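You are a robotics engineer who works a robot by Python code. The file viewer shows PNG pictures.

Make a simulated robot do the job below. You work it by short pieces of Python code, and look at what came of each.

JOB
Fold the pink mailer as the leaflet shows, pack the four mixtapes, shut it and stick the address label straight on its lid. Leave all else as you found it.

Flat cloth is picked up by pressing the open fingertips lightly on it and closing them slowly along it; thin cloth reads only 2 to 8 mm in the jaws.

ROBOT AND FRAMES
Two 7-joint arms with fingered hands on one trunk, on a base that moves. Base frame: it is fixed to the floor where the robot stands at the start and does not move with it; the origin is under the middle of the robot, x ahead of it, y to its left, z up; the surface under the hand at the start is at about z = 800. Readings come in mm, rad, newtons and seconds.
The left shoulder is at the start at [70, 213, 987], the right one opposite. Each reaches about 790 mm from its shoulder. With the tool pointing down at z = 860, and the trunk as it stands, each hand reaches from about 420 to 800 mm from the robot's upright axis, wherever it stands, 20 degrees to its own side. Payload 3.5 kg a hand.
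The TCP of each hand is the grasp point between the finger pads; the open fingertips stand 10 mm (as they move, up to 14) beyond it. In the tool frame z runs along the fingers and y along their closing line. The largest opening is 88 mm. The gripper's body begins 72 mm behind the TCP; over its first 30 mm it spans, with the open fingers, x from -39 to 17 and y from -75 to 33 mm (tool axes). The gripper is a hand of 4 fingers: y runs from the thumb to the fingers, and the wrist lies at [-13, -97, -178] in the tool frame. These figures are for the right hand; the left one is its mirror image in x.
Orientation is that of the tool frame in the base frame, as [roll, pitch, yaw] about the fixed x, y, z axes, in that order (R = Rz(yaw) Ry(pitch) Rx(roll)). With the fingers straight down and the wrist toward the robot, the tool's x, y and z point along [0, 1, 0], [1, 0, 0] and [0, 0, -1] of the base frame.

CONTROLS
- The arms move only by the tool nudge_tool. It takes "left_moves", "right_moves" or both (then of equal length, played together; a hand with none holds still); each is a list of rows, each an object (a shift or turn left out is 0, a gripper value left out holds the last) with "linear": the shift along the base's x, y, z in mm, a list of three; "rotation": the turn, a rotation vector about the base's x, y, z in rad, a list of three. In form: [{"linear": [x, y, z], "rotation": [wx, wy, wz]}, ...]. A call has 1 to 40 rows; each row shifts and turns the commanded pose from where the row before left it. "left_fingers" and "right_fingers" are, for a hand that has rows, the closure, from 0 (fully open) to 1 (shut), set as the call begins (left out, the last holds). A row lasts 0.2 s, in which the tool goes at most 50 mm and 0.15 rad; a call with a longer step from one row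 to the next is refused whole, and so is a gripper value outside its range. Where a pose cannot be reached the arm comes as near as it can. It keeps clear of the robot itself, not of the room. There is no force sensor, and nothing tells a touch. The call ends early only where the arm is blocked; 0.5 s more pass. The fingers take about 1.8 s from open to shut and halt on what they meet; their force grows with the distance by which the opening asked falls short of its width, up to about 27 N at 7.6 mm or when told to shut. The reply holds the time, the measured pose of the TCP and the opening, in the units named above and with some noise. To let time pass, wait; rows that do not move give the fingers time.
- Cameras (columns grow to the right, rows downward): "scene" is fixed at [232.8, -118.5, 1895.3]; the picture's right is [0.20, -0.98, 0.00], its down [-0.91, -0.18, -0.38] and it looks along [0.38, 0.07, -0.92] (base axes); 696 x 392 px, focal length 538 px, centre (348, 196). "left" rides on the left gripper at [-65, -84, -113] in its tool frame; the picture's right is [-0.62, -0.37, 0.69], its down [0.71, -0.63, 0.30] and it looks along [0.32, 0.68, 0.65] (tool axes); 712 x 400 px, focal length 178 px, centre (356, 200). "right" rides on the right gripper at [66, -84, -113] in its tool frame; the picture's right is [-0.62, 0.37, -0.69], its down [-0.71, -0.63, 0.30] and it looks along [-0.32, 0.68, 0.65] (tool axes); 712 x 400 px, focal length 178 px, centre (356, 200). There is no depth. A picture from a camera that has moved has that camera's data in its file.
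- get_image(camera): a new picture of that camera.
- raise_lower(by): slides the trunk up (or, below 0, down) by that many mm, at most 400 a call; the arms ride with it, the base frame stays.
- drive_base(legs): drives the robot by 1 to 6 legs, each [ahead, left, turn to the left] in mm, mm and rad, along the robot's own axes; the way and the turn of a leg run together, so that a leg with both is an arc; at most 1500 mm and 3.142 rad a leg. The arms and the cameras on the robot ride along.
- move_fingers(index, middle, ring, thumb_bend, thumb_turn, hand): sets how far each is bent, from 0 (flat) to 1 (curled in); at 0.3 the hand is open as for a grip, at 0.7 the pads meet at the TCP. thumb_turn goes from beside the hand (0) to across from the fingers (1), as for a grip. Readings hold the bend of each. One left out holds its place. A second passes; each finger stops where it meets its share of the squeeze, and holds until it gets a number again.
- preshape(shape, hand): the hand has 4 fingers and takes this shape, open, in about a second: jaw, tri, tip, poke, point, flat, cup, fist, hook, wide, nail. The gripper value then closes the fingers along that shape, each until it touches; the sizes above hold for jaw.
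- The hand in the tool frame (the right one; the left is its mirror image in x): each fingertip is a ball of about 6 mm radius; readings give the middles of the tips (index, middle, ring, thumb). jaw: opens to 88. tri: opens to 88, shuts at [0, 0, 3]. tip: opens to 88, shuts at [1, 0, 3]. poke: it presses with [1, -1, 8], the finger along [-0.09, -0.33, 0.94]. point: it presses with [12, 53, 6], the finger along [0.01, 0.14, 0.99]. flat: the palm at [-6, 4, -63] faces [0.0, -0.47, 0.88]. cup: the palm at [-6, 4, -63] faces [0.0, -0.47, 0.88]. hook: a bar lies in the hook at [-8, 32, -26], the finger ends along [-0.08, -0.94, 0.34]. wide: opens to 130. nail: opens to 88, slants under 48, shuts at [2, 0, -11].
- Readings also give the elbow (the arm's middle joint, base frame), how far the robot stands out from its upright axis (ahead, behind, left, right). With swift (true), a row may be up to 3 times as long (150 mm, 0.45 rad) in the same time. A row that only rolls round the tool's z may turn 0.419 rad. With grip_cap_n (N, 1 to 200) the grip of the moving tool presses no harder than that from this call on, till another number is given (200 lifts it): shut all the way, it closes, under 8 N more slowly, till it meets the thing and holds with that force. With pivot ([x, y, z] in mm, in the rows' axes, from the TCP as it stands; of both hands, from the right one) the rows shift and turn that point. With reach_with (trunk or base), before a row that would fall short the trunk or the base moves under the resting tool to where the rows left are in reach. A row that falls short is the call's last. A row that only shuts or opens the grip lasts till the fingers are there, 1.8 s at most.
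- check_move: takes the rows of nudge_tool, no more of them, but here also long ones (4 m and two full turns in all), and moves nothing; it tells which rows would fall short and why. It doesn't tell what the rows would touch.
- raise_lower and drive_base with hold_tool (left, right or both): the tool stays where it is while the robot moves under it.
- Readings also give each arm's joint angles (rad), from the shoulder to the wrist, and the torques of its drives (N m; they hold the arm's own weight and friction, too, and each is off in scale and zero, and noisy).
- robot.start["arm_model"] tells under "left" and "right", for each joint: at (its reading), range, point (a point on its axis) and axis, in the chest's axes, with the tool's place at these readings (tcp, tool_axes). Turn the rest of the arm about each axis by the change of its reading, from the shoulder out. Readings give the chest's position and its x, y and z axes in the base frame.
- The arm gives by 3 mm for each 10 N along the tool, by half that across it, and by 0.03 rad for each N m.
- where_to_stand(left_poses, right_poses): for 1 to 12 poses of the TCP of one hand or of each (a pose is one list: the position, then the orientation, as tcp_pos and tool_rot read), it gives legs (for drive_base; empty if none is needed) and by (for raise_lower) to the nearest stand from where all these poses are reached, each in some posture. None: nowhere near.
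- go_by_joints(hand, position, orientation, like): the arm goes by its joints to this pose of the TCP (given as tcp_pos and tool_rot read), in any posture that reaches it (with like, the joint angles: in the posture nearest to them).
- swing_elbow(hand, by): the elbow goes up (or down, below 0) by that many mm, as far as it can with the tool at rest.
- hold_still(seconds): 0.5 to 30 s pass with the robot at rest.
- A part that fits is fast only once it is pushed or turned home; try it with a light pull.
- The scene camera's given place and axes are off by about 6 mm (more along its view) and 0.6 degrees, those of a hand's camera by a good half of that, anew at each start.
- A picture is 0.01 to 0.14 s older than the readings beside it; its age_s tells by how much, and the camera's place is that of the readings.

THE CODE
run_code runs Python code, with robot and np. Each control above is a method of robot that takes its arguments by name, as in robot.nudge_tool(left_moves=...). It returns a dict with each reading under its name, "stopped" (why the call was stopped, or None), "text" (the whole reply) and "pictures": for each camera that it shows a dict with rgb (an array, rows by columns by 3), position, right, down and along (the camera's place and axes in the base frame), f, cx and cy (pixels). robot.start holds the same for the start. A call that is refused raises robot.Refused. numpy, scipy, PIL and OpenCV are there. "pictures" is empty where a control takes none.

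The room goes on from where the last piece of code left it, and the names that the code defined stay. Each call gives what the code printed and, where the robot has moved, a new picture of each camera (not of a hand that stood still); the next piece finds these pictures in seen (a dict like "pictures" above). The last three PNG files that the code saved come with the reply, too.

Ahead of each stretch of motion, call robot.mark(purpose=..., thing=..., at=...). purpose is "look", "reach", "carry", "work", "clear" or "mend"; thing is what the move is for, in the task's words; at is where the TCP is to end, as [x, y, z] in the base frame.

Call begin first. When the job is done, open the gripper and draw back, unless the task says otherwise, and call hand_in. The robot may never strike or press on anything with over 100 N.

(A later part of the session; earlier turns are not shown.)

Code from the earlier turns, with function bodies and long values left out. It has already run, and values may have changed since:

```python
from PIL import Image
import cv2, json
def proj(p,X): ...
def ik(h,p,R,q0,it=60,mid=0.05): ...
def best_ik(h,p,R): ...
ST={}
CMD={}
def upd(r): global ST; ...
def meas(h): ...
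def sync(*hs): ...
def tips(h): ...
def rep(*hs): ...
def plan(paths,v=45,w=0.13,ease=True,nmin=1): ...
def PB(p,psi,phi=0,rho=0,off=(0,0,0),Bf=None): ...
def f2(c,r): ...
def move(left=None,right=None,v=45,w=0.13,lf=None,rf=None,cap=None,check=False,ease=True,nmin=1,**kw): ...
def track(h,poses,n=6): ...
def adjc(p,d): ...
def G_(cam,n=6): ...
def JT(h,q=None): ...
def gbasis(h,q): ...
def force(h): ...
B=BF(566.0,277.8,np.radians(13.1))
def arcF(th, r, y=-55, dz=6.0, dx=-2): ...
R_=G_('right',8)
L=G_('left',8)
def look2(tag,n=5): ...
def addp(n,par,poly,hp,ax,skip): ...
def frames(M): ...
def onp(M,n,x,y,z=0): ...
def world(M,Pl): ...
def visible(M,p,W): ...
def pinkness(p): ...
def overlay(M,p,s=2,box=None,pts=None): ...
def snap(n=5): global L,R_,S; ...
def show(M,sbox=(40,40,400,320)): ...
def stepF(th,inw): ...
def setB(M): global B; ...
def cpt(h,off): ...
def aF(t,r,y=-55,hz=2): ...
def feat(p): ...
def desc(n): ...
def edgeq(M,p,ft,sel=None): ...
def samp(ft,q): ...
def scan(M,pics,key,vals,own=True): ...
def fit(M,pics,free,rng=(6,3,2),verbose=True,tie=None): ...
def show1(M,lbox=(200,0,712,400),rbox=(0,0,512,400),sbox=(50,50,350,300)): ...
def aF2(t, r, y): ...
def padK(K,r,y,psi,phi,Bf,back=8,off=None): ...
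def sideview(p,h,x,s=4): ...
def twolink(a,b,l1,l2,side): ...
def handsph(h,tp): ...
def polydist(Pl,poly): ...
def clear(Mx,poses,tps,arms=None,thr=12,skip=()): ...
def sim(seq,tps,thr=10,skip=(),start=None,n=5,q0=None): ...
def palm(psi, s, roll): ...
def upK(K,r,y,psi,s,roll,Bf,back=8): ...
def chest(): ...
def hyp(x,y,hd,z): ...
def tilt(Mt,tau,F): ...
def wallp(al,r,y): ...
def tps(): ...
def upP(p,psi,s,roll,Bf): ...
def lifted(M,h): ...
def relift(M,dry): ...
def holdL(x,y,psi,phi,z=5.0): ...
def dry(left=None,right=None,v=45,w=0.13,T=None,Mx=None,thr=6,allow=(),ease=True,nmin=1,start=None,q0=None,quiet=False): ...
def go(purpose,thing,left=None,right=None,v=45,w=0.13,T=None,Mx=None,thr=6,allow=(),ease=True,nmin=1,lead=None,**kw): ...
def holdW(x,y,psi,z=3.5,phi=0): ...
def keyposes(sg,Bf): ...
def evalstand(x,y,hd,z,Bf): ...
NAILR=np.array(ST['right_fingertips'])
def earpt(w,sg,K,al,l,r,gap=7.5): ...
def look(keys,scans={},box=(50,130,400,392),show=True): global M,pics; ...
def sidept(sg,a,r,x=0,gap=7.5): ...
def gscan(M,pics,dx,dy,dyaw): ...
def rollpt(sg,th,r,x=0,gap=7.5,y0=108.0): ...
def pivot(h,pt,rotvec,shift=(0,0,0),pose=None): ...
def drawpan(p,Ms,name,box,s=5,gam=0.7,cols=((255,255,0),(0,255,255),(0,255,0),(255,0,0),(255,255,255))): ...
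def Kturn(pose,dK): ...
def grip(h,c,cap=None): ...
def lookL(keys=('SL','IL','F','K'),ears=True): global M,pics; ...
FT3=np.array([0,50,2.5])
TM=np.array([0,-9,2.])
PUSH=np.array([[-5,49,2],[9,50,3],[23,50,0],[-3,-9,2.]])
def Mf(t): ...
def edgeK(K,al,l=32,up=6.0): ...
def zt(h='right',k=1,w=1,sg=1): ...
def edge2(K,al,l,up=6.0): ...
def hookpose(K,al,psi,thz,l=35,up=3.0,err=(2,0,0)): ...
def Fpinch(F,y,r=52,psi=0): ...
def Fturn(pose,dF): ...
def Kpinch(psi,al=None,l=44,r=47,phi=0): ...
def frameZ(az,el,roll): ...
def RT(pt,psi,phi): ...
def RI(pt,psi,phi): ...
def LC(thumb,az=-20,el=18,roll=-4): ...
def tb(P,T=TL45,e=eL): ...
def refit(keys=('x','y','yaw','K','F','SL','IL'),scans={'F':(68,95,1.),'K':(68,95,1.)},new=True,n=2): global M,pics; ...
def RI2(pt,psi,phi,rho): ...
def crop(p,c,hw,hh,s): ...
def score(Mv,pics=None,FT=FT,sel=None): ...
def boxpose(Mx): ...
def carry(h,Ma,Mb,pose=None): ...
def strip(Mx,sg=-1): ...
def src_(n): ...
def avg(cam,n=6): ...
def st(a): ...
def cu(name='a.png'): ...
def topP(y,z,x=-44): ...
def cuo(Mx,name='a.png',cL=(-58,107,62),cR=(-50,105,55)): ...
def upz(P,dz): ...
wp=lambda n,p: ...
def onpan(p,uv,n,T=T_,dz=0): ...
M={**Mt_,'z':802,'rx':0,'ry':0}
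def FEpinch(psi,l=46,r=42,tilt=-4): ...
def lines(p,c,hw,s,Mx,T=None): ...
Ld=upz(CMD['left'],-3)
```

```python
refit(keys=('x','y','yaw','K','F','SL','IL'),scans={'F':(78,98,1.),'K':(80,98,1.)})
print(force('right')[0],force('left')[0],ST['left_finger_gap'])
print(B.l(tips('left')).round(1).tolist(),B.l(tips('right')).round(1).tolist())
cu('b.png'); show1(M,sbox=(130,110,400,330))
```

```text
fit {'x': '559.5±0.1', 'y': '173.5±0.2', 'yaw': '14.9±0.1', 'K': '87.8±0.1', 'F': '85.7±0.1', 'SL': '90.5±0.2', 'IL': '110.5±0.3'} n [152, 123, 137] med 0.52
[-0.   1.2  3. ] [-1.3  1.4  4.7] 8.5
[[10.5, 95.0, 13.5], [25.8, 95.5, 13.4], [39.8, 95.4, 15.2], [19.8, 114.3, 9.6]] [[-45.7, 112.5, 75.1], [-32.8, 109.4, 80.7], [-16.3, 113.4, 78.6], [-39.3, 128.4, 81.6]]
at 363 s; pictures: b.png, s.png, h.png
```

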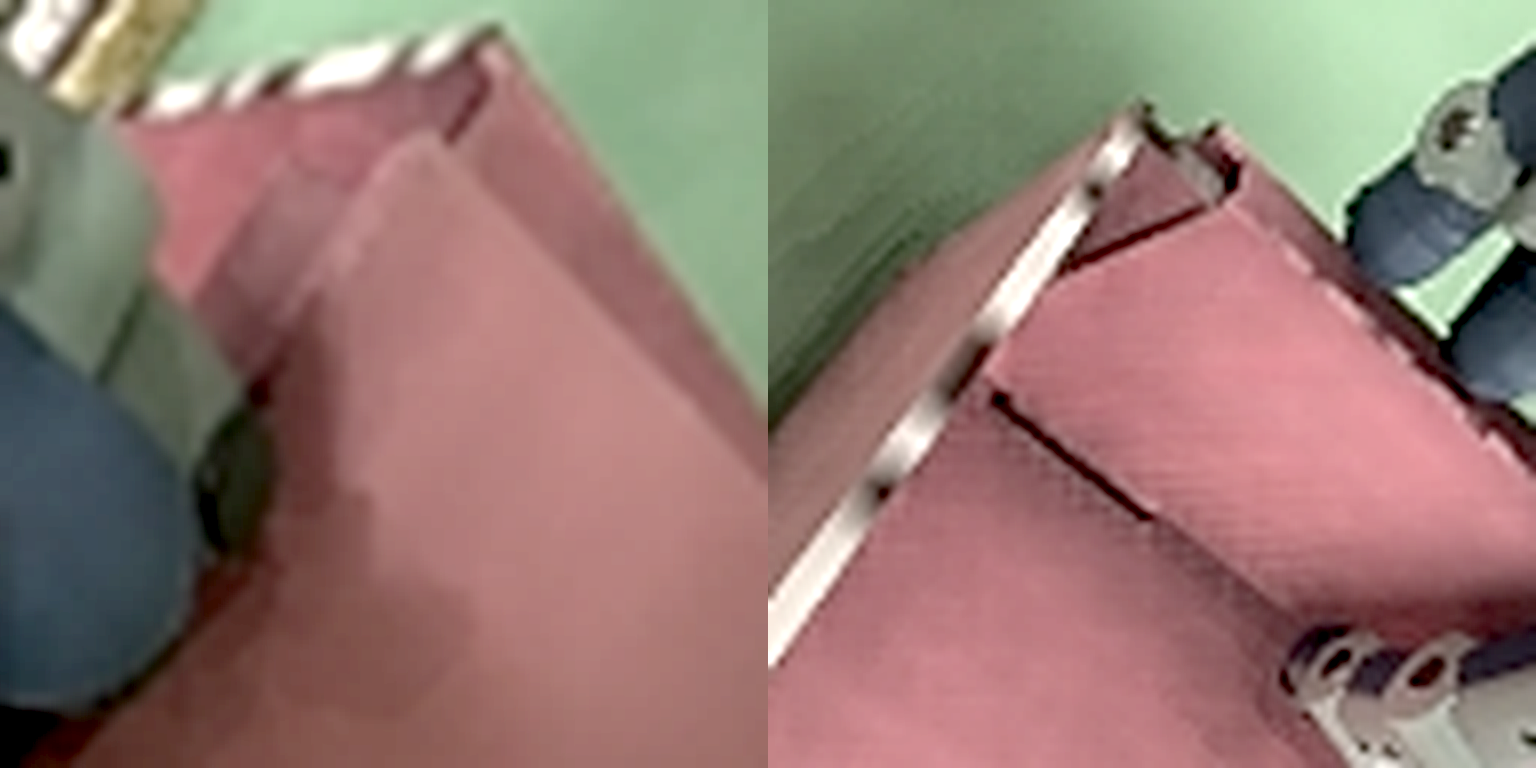

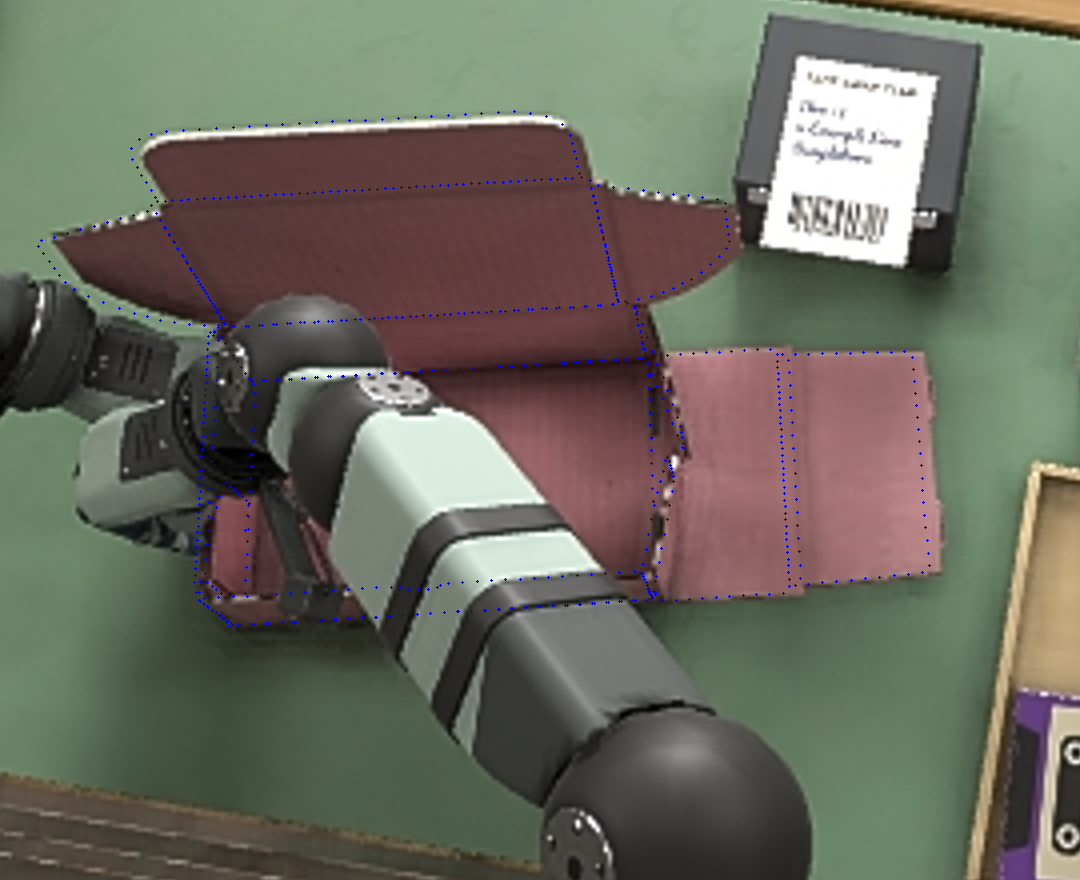

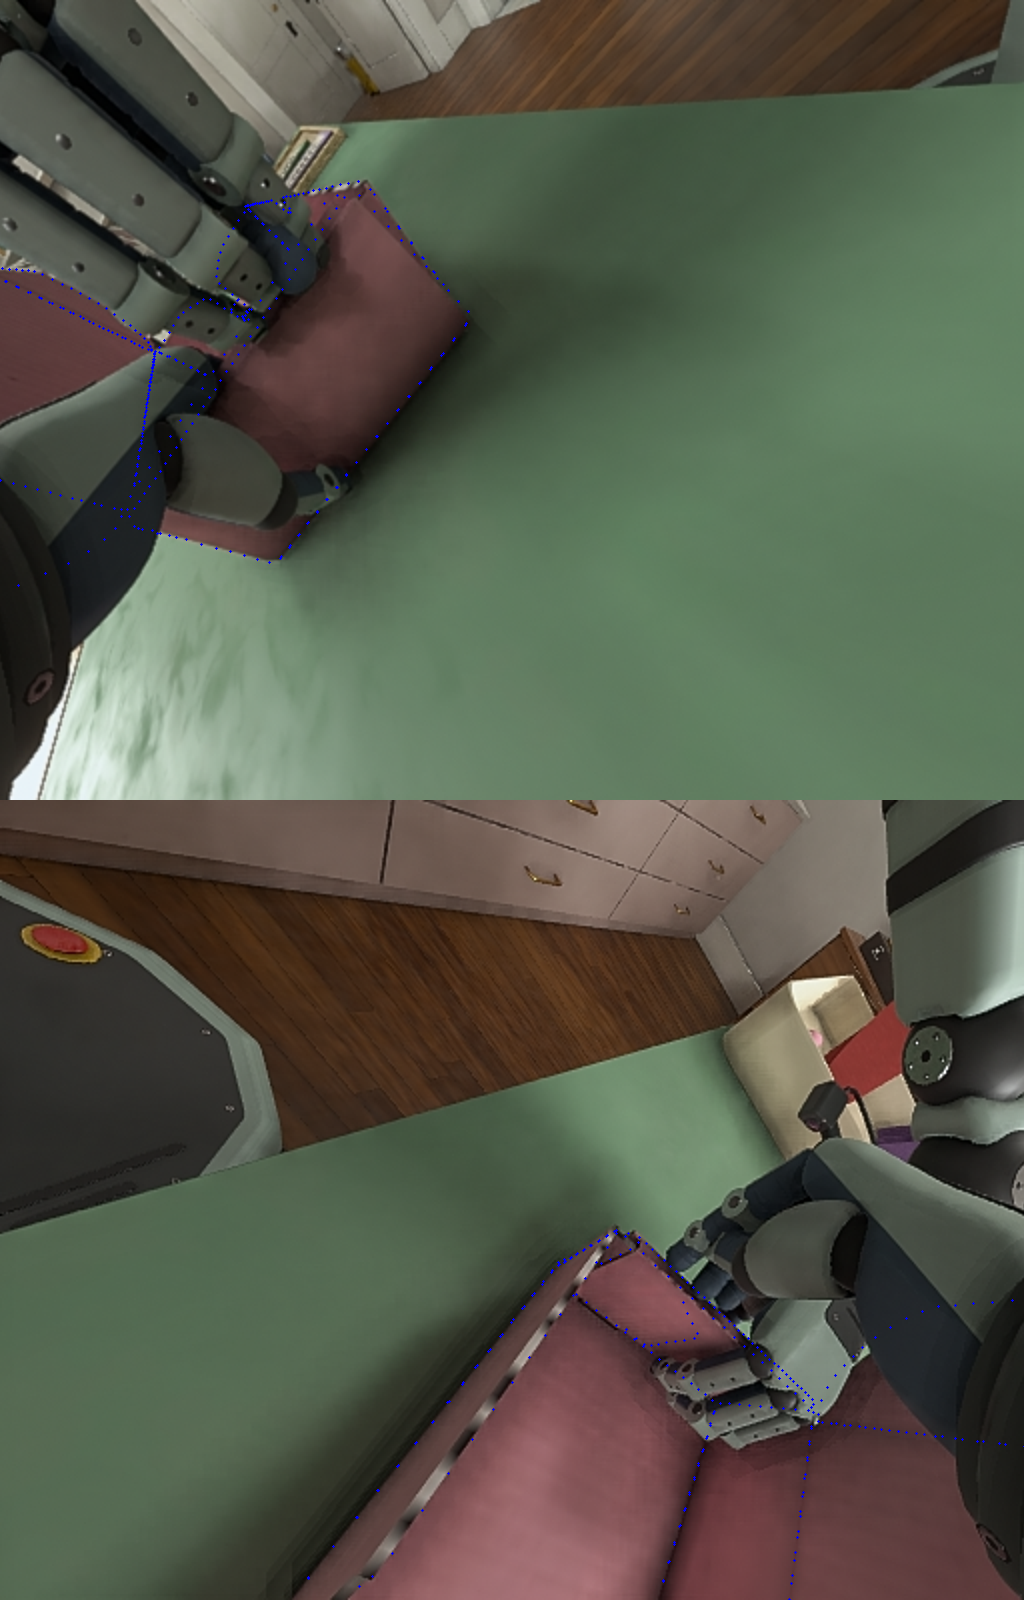

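```python
p,R=CMD['right']
robot.mark(purpose='clear',thing='left inner wall of the mailer',at=[round(float(a),1) for a in p+np.array([0,0,18.])])
move(left=[CMD['left']],right=[(p+np.array([0,0,18.])-B.R@np.array([0,5.,0]),R)],v=10,lf=0.8,rf=0.9,cap=200,nmin=4)
refit(keys=('x','y','yaw','K','F','SL','IL'),scans={'F':(78,98,1.),'K':(80,98,1.)})
print(force('right')[0],force('left')[0],ST['left_finger_gap'])
print(B.l(tips('left')).round(1).tolist(),B.l(tips('right')).round(1).tolist())
cu('b.png')
```

```text
fit {'x': '558.7±0.1', 'y': '172.3±0.2', 'yaw': '14.4±0.1', 'K': '83.2±0.1', 'F': '83.2±0.1', 'SL': '87.0±0.2', 'IL': '106.3±0.4'} n [221, 175, 148] med 0.45
[-0.   0.4 -1.6] [-0.7  0.3  3.7] 21.2
[[9.8, 91.3, 13.6], [25.6, 91.6, 13.4], [39.1, 92.1, 15.7], [21.0, 120.3, 8.1]] [[-47.5, 109.0, 93.9], [-34.0, 104.9, 96.7], [-19.0, 120.3, 94.5], [-40.2, 120.9, 98.7]]
at 367 s; pictures: scene, right, left, b.png
```

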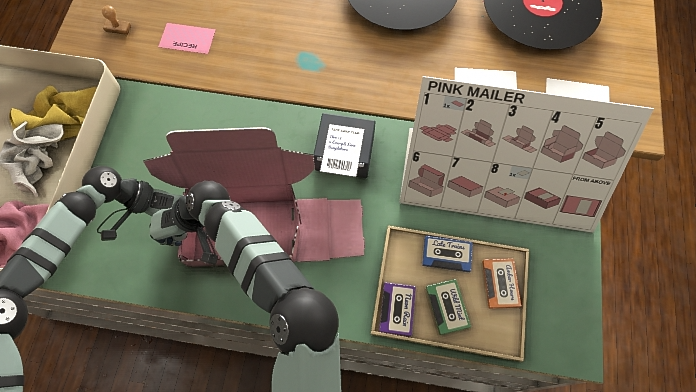

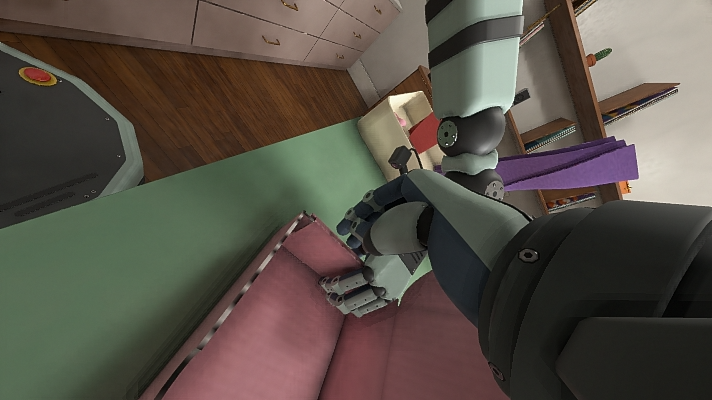

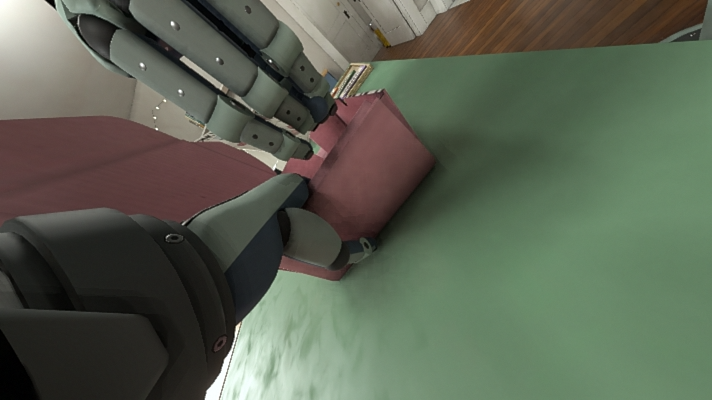

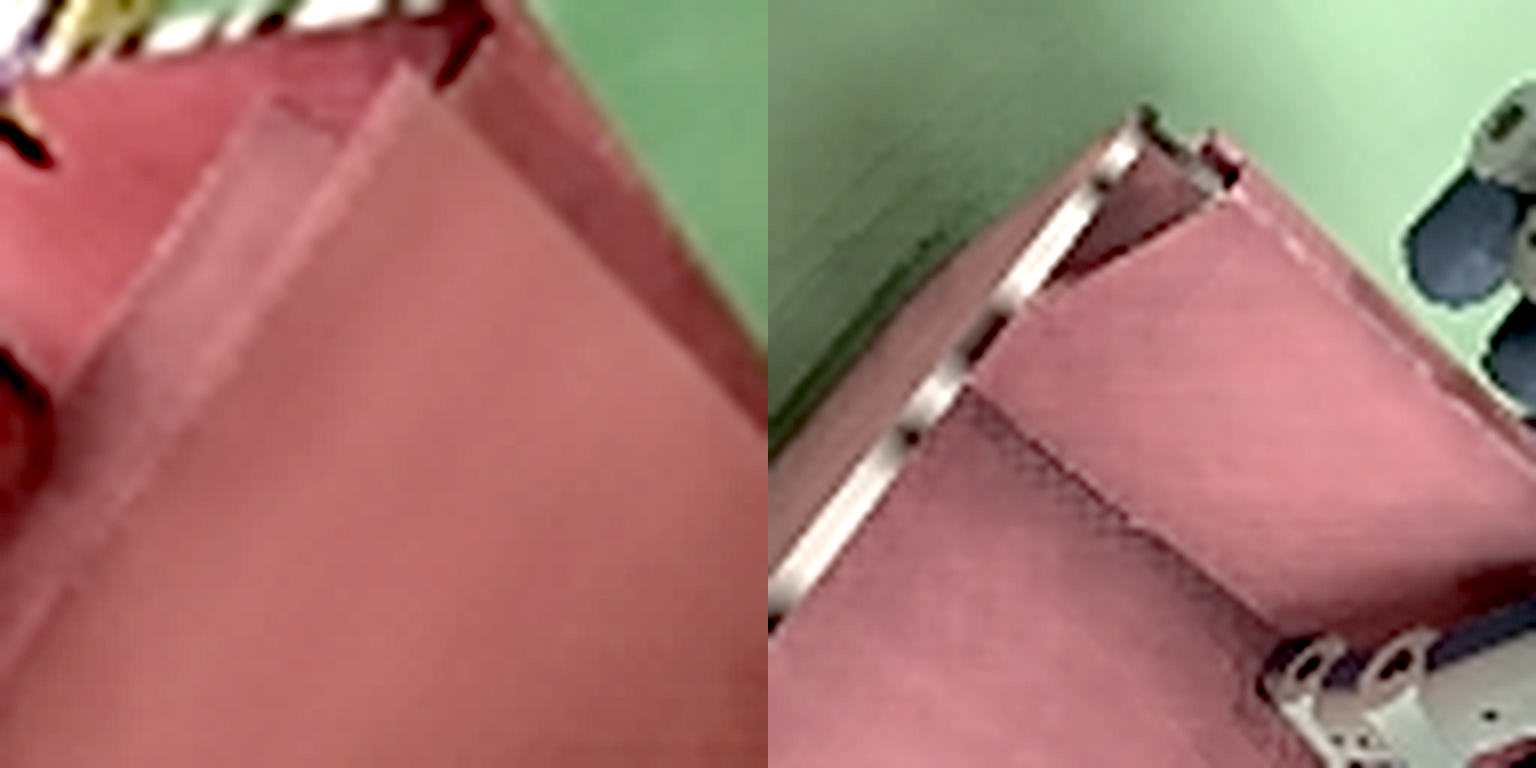

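```python
def rect(p,sg=1,x0=-74,x1=-36,z0=58,z1=84,s=18,y=111.3):
    xs=x0+np.arange(int((x1-x0)*s))/s; zs=z1-np.arange(int((z1-z0)*s))/s
    X,Z=np.meshgrid(xs,zs); uv=proj(p,B.w(np.stack([X,np.full_like(X,sg*y),Z],-1))).astype(np.float32)
    im=st(cv2.remap(p['rgb'],uv[...,0]-0.5,uv[...,1]-0.5,cv2.INTER_CUBIC)).copy()
    for z in range(z0+2,z1,2):
        cv2.line(im,(0,int((z1-z)*s)),(14,int((z1-z)*s)),(255,255,0),1); cv2.putText(im,str(z),(16,int((z1-z)*s)+4),0,0.4,(255,255,0),1)
    return im
def prof(p,sg=1,xr=(-62,-56),y=111.3):
    zs=np.arange(62,82,0.1); xs=np.linspace(*xr,15); X,Z=np.meshgrid(xs,zs)
    uv=proj(p,B.w(np.stack([X,np.full_like(X,sg*y),Z],-1))).astype(np.float32)
    v=cv2.remap(p['rgb'].astype(np.float32),uv[...,0]-0.5,uv[...,1]-0.5,cv2.INTER_CUBIC).mean(1)
    return zs,v
def showprof(p,name='a.png',**k):
    zs,v=prof(p,**k); im=rect(p); H=im.shape[0]; pl=np.full((H,420,3),255,np.uint8)
    for ch,col in ((0,(255,0,0)),(1,(0,150,0))):
        w=v[:,ch]; w=(w-w.min())/(w.max()-w.min()); cv2.polylines(pl,[np.stack([10+w*400,(84-zs)*18],1).astype(np.int32)],False,col,1)
    Image.fromarray(np.hstack([im,pl])).save(name)
    c=B.l(p['position']); print('elev',round(float(np.degrees(np.arctan2(c[2]-71,abs(c[1])-108))),1))
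snap(10); showprof(L)
print(NAILR,PUSH,FT3,TM)
print(B.l(CMD['left'][0]).round(1),B.l(meas('left')[0]).round(1),(B.R.T@CMD['left'][1]).round(2))
```

```text
elev 17.7
[[ -0.1  50.1   1.9]
 [ -8.7  -2.5 -40.3]
 [-21.6  -6.4 -47.3]
 [  0.1 -50.1   1.3]] [[-5. 49.  2.]
 [ 9. 50.  3.]
 [23. 50.  0.]
 [-3. -9.  2.]] [ 0.  50.   2.5] [ 0. -9.  2.]
[ 18.5 106.8  13.6] [ 18.4 107.5  13.1] [[ 0.99 -0.16 -0.05]
 [-0.16 -0.97 -0.2 ]
 [-0.02  0.2  -0.98]]
at 370 s; pictures: a.png
```

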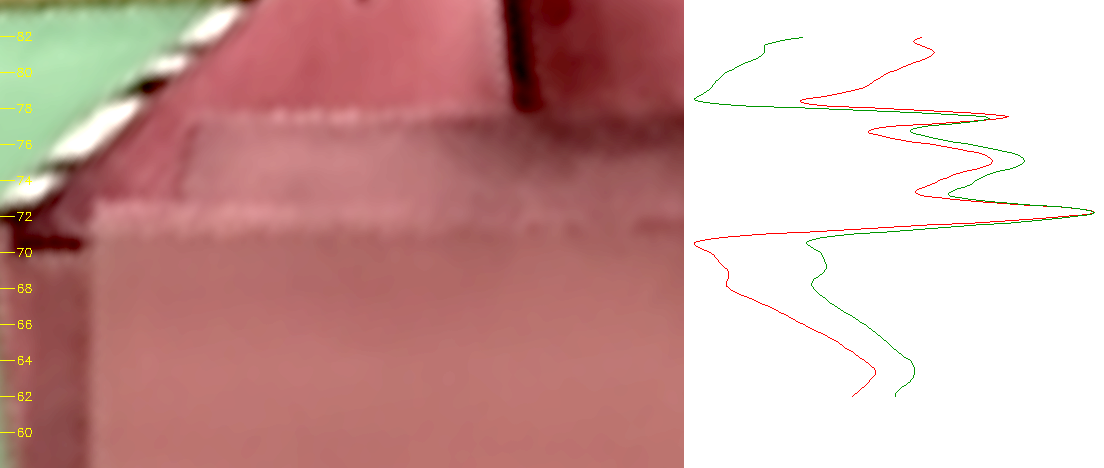

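```python
robot.mark(purpose='reach',thing='left inner wall of the mailer (top of the roll)',at=[round(float(a),1) for a in topP(106,87)[0]])
move(right=[topP(106,92)],v=10,rf=0.75)
move(right=[topP(106,87)],v=3,rf=1.0,cap=200)
print(ST['right_bend'],ST['right_fingertips'],B.l(tips('right')).round(1).tolist())
snap()
Image.fromarray(np.hstack([lines(L,(-42,107,75),40,10,M),lines(R_,(-45,107,75),25,16,M)])).save('a.png')
```

```text
[0.73, 0.75, 0.71, 0.74, 1.0] [[5.2, -2.5, -0.3], [-8.3, -4.4, -2.5], [-22.4, 4.3, 1.0], [-1.4, 9.2, -3.1]] [[-52.6, 101.3, 90.2], [-39.2, 98.9, 92.3], [-24.8, 107.2, 88.9], [-45.7, 112.7, 93.1]]
at 372 s; pictures: scene, right, a.png
```

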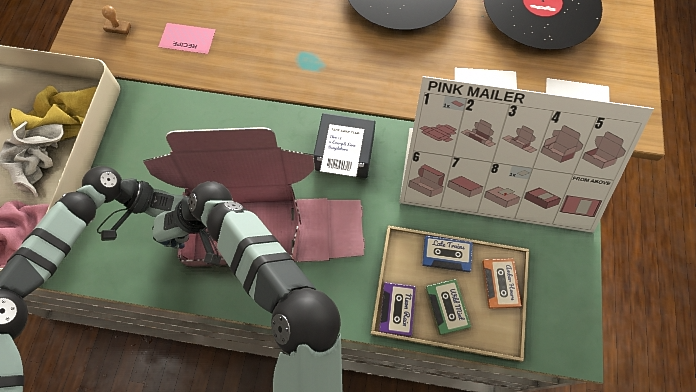

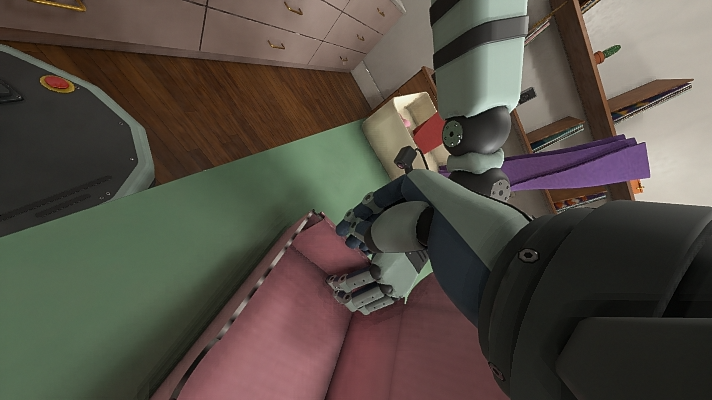

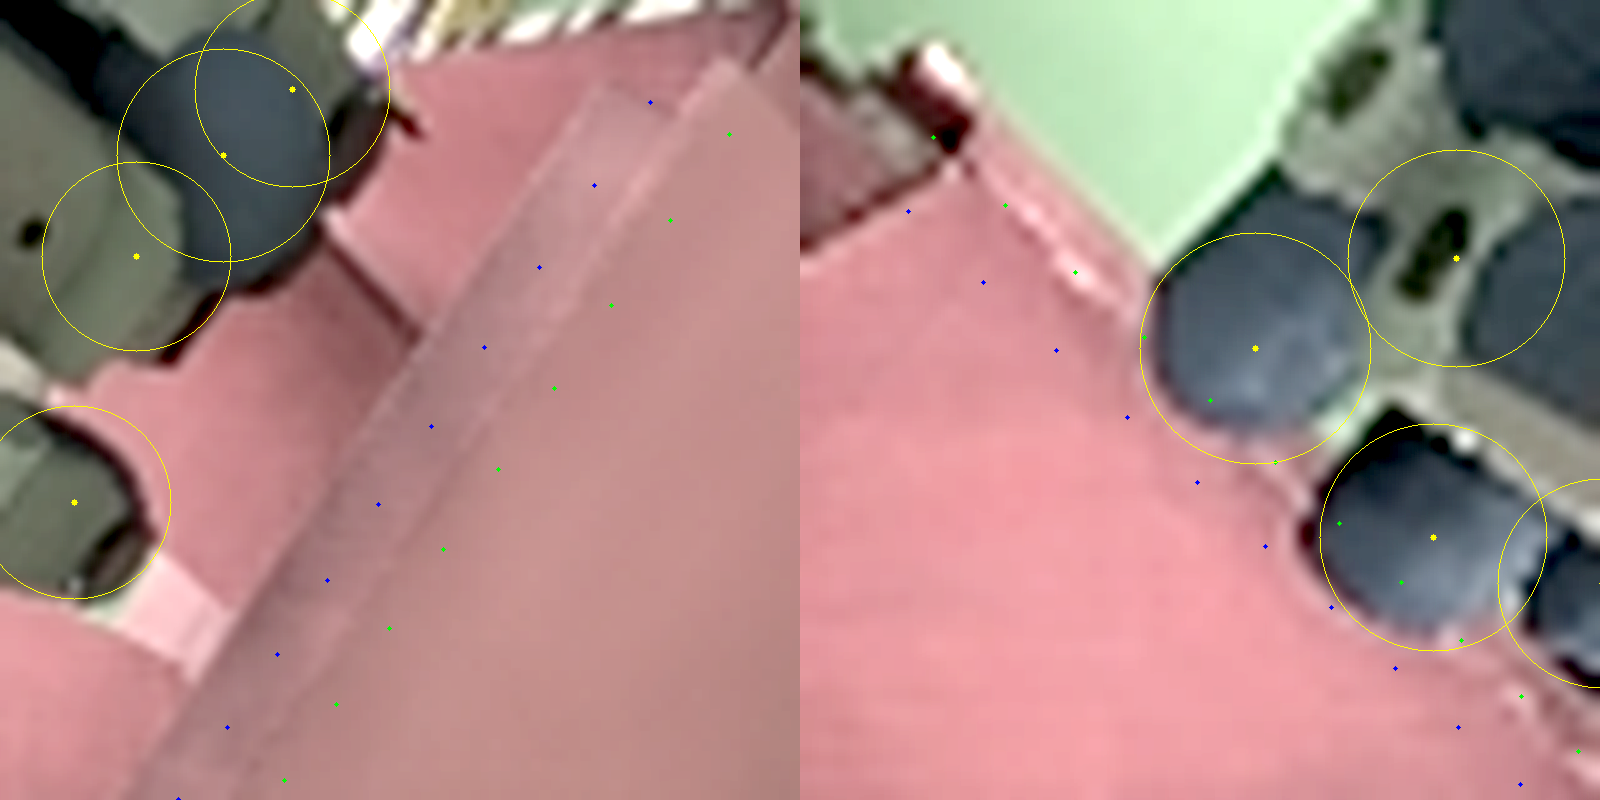

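```python
r=upd(robot.move_fingers(hand='right',index=0.72,middle=0.72,ring=0.72,thumb_bend=0.72))
print(ST['right_bend'],ST['right_fingertips'],B.l(tips('right')).round(1).tolist())
```

```text
[0.74, 0.75, 0.72, 0.79, 1.0] [[4.5, -2.4, -1.2], [-8.6, -5.0, -3.9], [-23.2, 2.7, -1.7], [-1.3, 9.3, -4.0]] [[-52.1, 101.5, 91.1], [-39.1, 98.4, 93.7], [-24.2, 105.7, 91.6], [-45.9, 113.0, 94.0]]
at 373 s; pictures: scene
```

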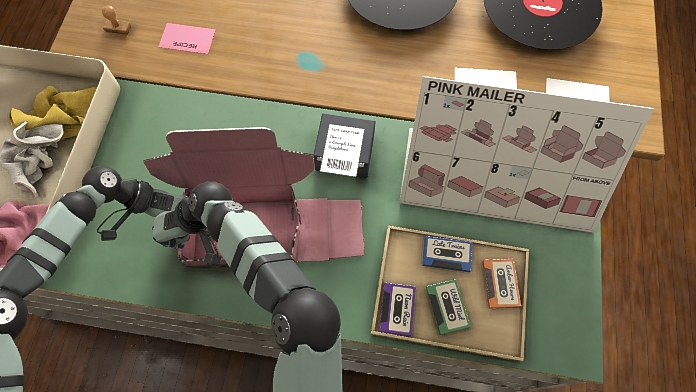

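```python
grip('right',0.7,200)
print(ST['right_bend'],ST['right_fingertips'])
r=upd(robot.move_fingers(hand='right',index=0.72,middle=0.72,ring=0.72,thumb_bend=0.71))
print(ST['right_bend'],ST['right_fingertips'],B.l(tips('right')).round(1).tolist())
```

```text
[0.75, 0.76, 0.58, 0.79, 1.0] [[5.5, -2.7, -3.5], [-7.5, -3.9, -6.5], [-22.9, 20.2, 0.7], [-1.6, 7.7, -5.7]]
[0.74, 0.75, 0.72, 0.78, 1.0] [[5.4, -2.9, -1.0], [-8.2, -4.1, -4.9], [-22.4, 2.2, -1.7], [-0.3, 8.1, -2.2]] [[-52.9, 101.0, 90.9], [-39.3, 99.3, 94.8], [-25.0, 105.2, 91.6], [-46.9, 111.8, 92.2]]
at 379 s; pictures: scene
```

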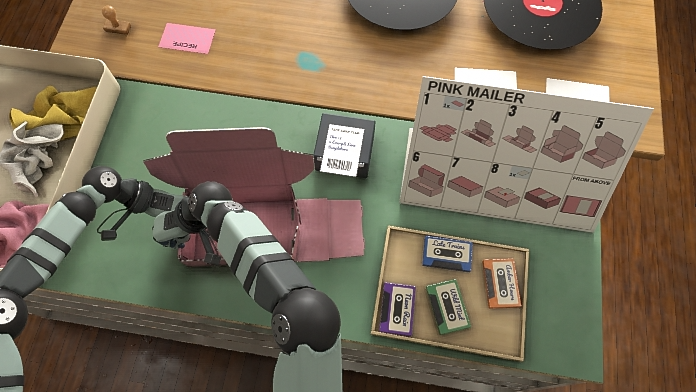

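```python
robot.mark(purpose='mend',thing='right thumb caught between the fingers',at=[round(float(a),1) for a in CMD['right'][0]])
r=upd(robot.move_fingers(hand='right',thumb_bend=0.3))
print(ST['right_bend'],ST['right_fingertips'])
snap(); Image.fromarray(np.hstack([st(crop(L,tips('right')[1]+np.array([0,0,20]),80,80,5)),st(crop(R_,tips('right')[1],50,50,8))])).save('a.png')
```

```text
[0.75, 0.76, 0.72, 0.78, 1.0] [[3.7, -4.8, -2.7], [-8.0, -5.9, -4.4], [-21.7, 2.0, -3.4], [-1.3, 4.4, -3.1]]
at 380 s; pictures: scene, a.png
```

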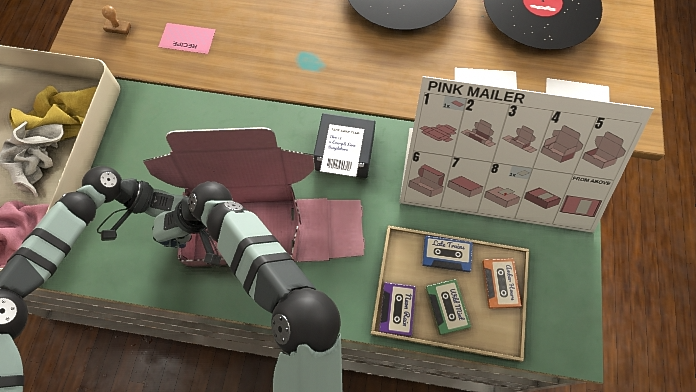

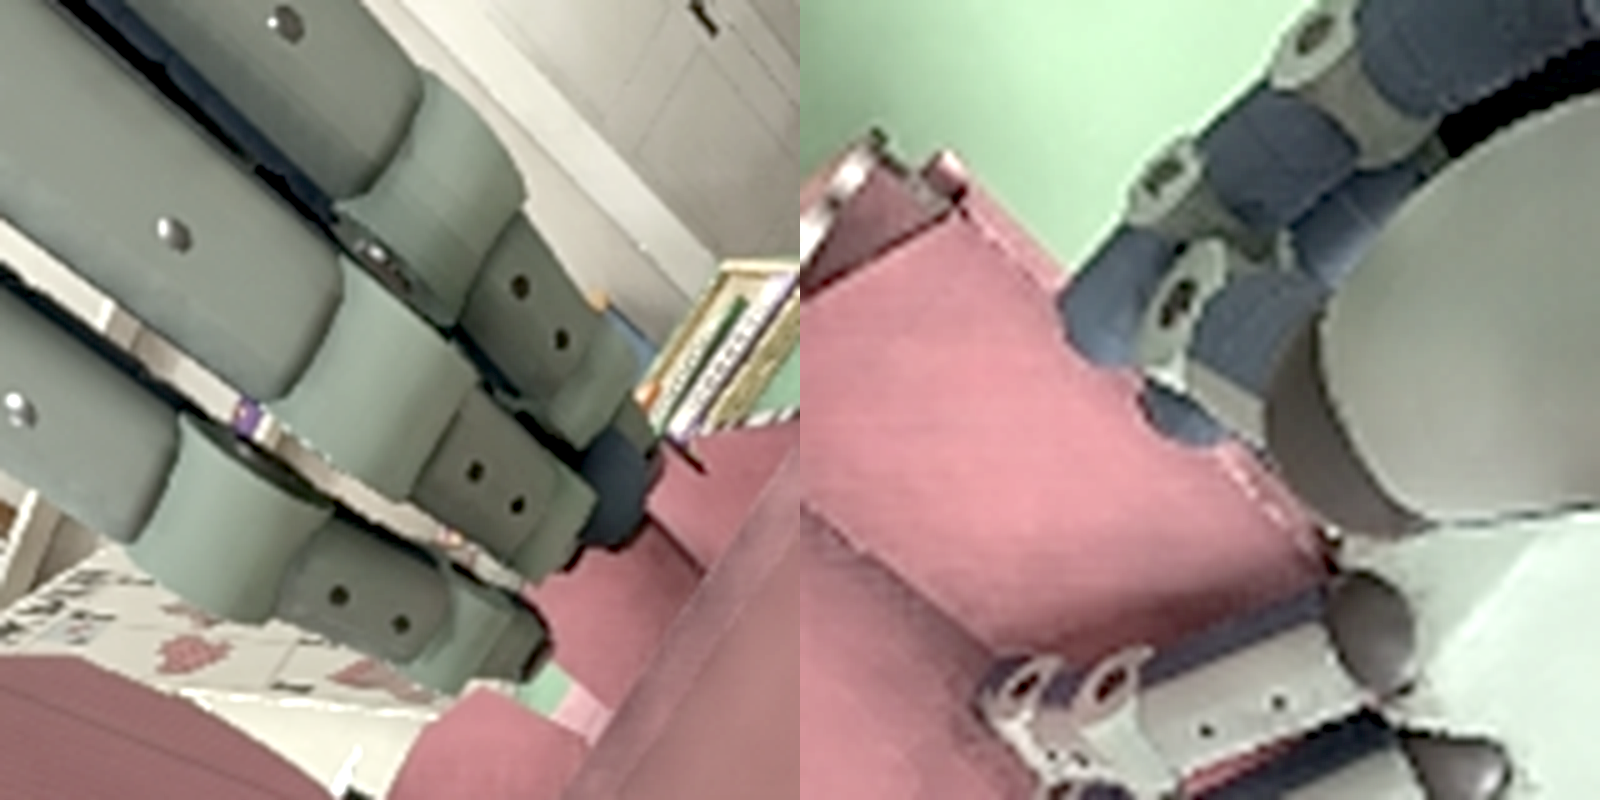

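```python
r=upd(robot.move_fingers(hand='right',index=0.92,middle=0.92,thumb_bend=0.3))
print(ST['right_bend'],ST['right_fingertips'])
snap(); Image.fromarray(np.hstack([st(crop(L,tips('right')[1]+np.array([0,0,20]),80,80,5)),st(crop(R_,tips('right')[1],50,50,8))])).save('a.png')
```

```text
[0.78, 0.79, 0.72, 0.79, 1.0] [[3.8, -8.8, -8.0], [-8.1, -9.7, -10.4], [-21.7, 2.0, -3.4], [-1.8, 2.5, -3.5]]
at 381 s; pictures: scene, a.png
```

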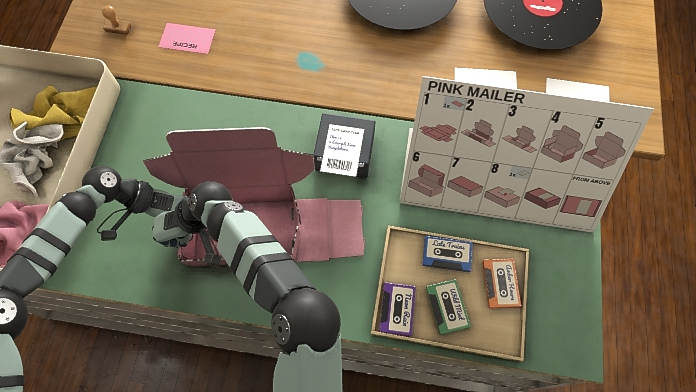

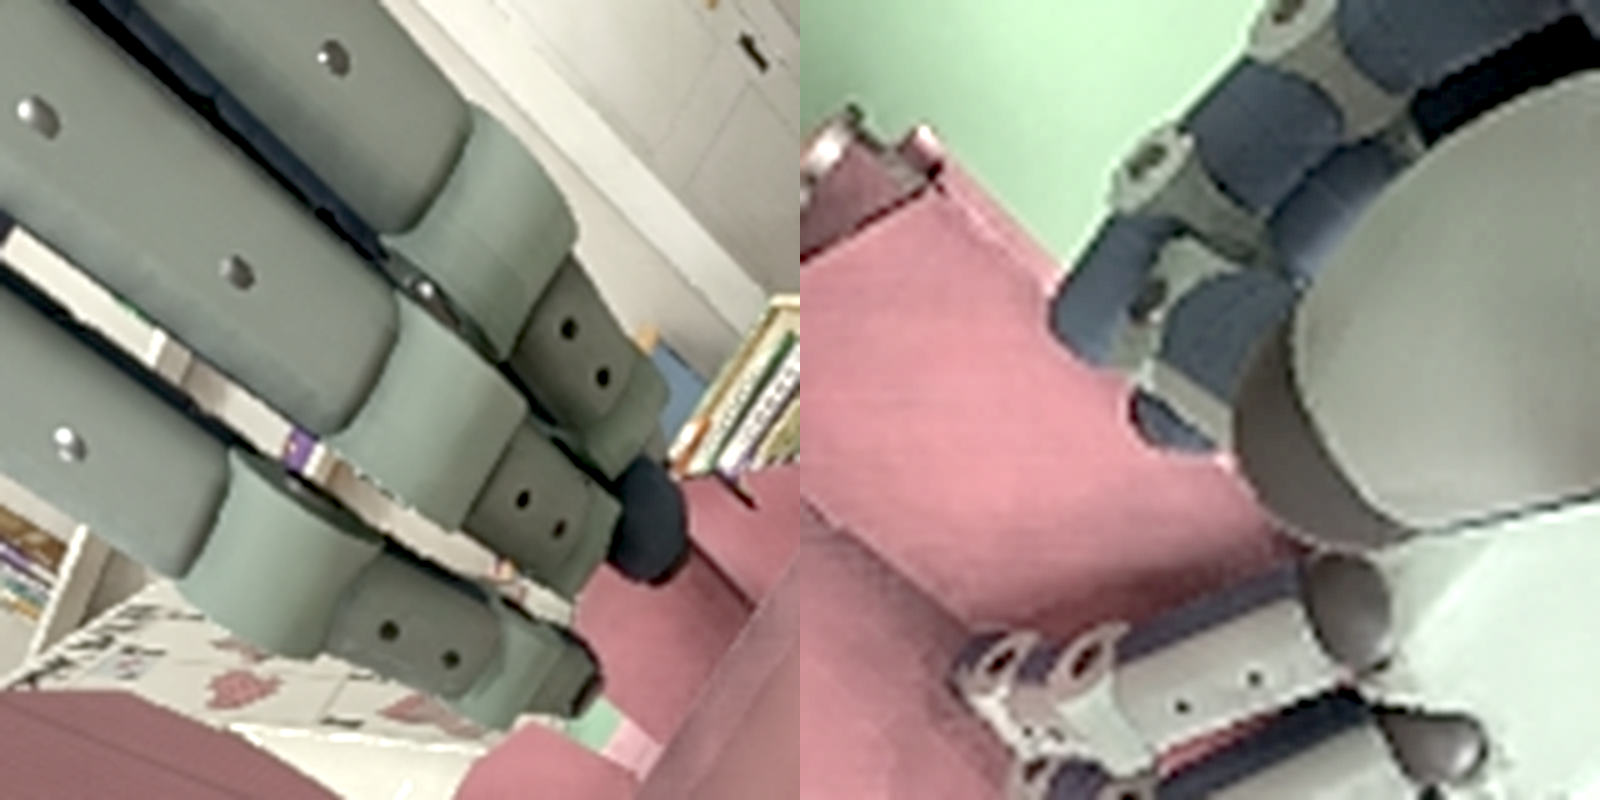

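```python
r=upd(robot.preshape(shape='jaw',hand='right'))
print(r['text'][:300]); print(ST['right_bend'],ST['right_fingertips'],ST['right_finger_gap'])
```

```text
t: 381.7
left_tcp_pos: [549.7, 281.1, 812.9]
left_tool_rot: [2.934, 0.013, 0.091]
left_finger_gap: 17.6
left_shape: jaw
left_bend: [0.61, 0.63, 0.65, 0.63, 1.0]
left_fingertips: [[-5.5, 15.0, 3.7], [8.2, 13.8, 2.7], [22.9, 12.3, -0.4], [0.0, -12.5, 2.1]]
left_joint angles: [1.714, 0.276, 0.75, 0.826
[0.75, 0.75, 0.49, 0.8, 1.0] [[5.2, -0.7, -4.3], [-9.3, 0.8, -7.3], [-22.5, 30.6, -0.2], [-0.8, 6.8, -5.5]] 14.8
at 382 s; pictures: scene, right
```

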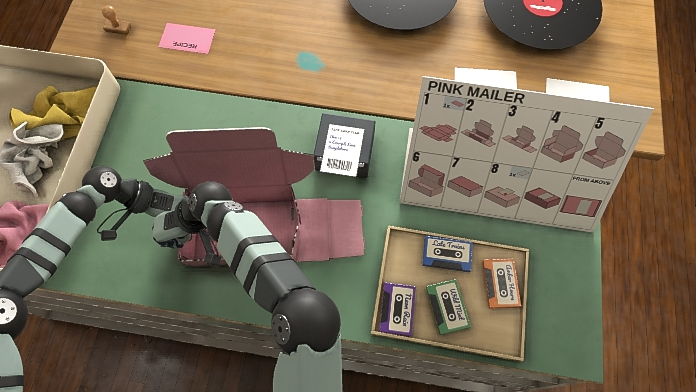

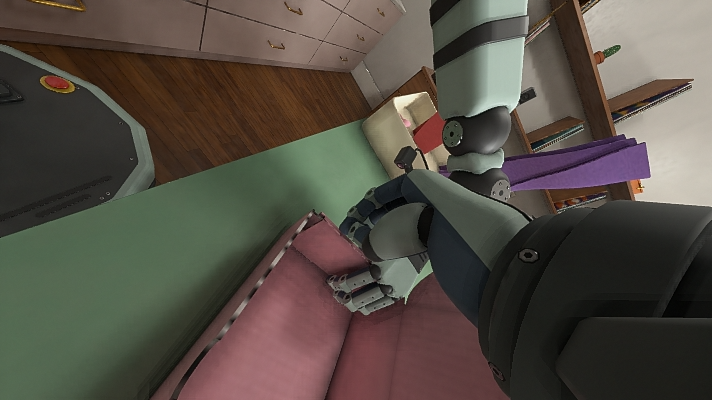

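```python
r=upd(robot.hold_still(seconds=1.5))
print(ST['right_bend'],ST['right_fingertips'],ST['right_finger_gap'])
snap(); Image.fromarray(np.hstack([st(crop(L,tips('right')[1]+np.array([0,0,20]),80,80,5)),st(crop(R_,tips('right')[1],50,50,8))])).save('a.png')
```

```text
[0.3, 0.3, 0.3, 0.35, 0.97] [[5.9, 49.8, 2.6], [-8.2, 50.0, 2.8], [-23.2, 49.5, 1.6], [0.3, -51.0, 0.6]] 82.1
at 384 s; pictures: scene, right, a.png
```

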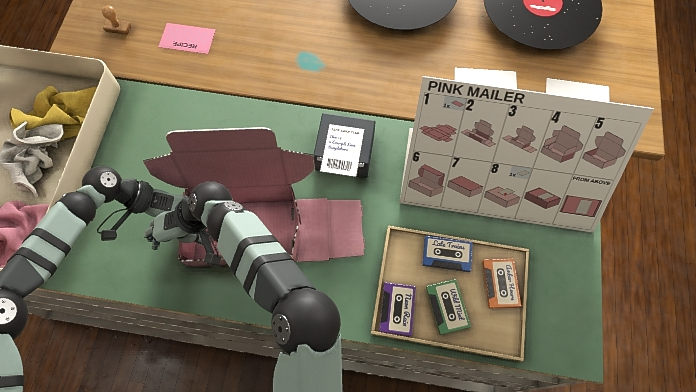

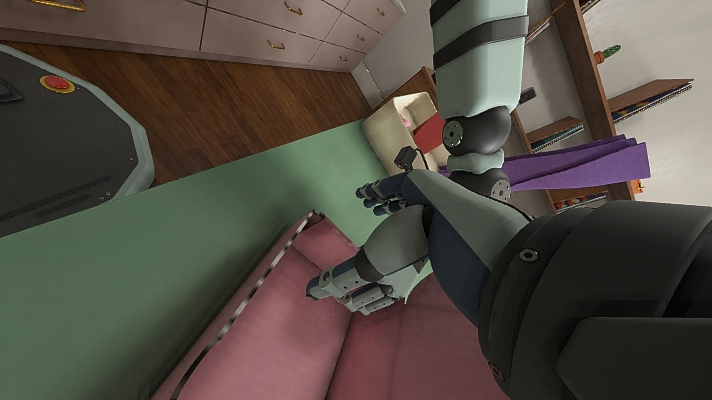

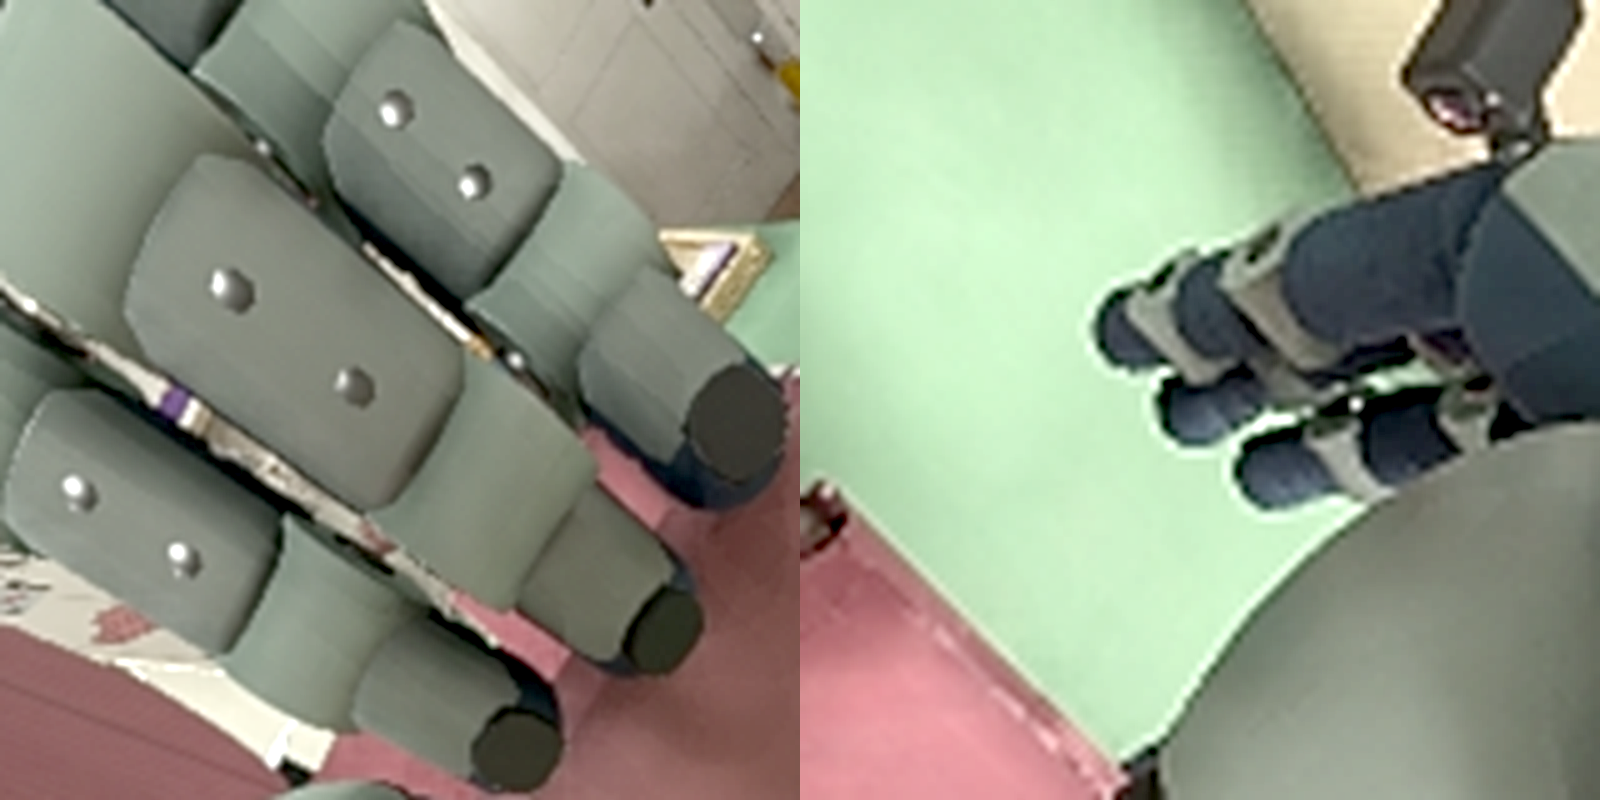

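```python
robot.mark(purpose='reach',thing='left inner wall of the mailer (top of the roll)',at=[round(float(a),1) for a in CMD['right'][0]])
r=upd(robot.move_fingers(hand='right',index=1.0,middle=1.0,ring=1.0))
print(ST['right_bend'],ST['right_fingertips'])
r=upd(robot.hold_still(seconds=0.6))
print(ST['right_bend'],ST['right_fingertips'])
snap(); p,R=meas('right'); c=p+R@np.array([-9,10,-30.])
Image.fromarray(np.hstack([st(crop(L,c,100,100,4)),st(crop(R_,c,80,80,5))])).save('a.png')
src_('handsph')
```

```text
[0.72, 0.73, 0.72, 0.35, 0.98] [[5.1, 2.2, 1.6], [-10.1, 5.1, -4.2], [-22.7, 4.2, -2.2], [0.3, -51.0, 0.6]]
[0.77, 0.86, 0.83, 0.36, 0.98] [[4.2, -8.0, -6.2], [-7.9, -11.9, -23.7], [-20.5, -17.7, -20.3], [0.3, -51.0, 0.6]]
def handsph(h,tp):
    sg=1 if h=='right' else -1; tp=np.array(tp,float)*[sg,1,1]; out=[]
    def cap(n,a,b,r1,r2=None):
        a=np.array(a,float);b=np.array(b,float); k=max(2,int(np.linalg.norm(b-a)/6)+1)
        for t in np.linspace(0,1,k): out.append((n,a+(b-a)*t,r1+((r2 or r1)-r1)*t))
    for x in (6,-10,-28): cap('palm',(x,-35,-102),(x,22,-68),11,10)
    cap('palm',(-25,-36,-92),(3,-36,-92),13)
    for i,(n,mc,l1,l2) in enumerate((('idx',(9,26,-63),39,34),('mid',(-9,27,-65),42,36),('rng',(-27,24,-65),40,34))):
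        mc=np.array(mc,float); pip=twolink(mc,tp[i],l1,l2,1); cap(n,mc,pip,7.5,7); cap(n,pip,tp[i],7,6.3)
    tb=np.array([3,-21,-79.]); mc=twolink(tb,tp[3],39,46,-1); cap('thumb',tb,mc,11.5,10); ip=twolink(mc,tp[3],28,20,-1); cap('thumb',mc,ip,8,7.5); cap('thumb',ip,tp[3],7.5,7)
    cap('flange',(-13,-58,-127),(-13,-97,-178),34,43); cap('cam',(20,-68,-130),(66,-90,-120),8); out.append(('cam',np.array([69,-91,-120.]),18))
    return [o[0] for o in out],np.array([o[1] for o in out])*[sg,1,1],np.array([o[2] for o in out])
at 386 s; pictures: scene, right, a.png
```

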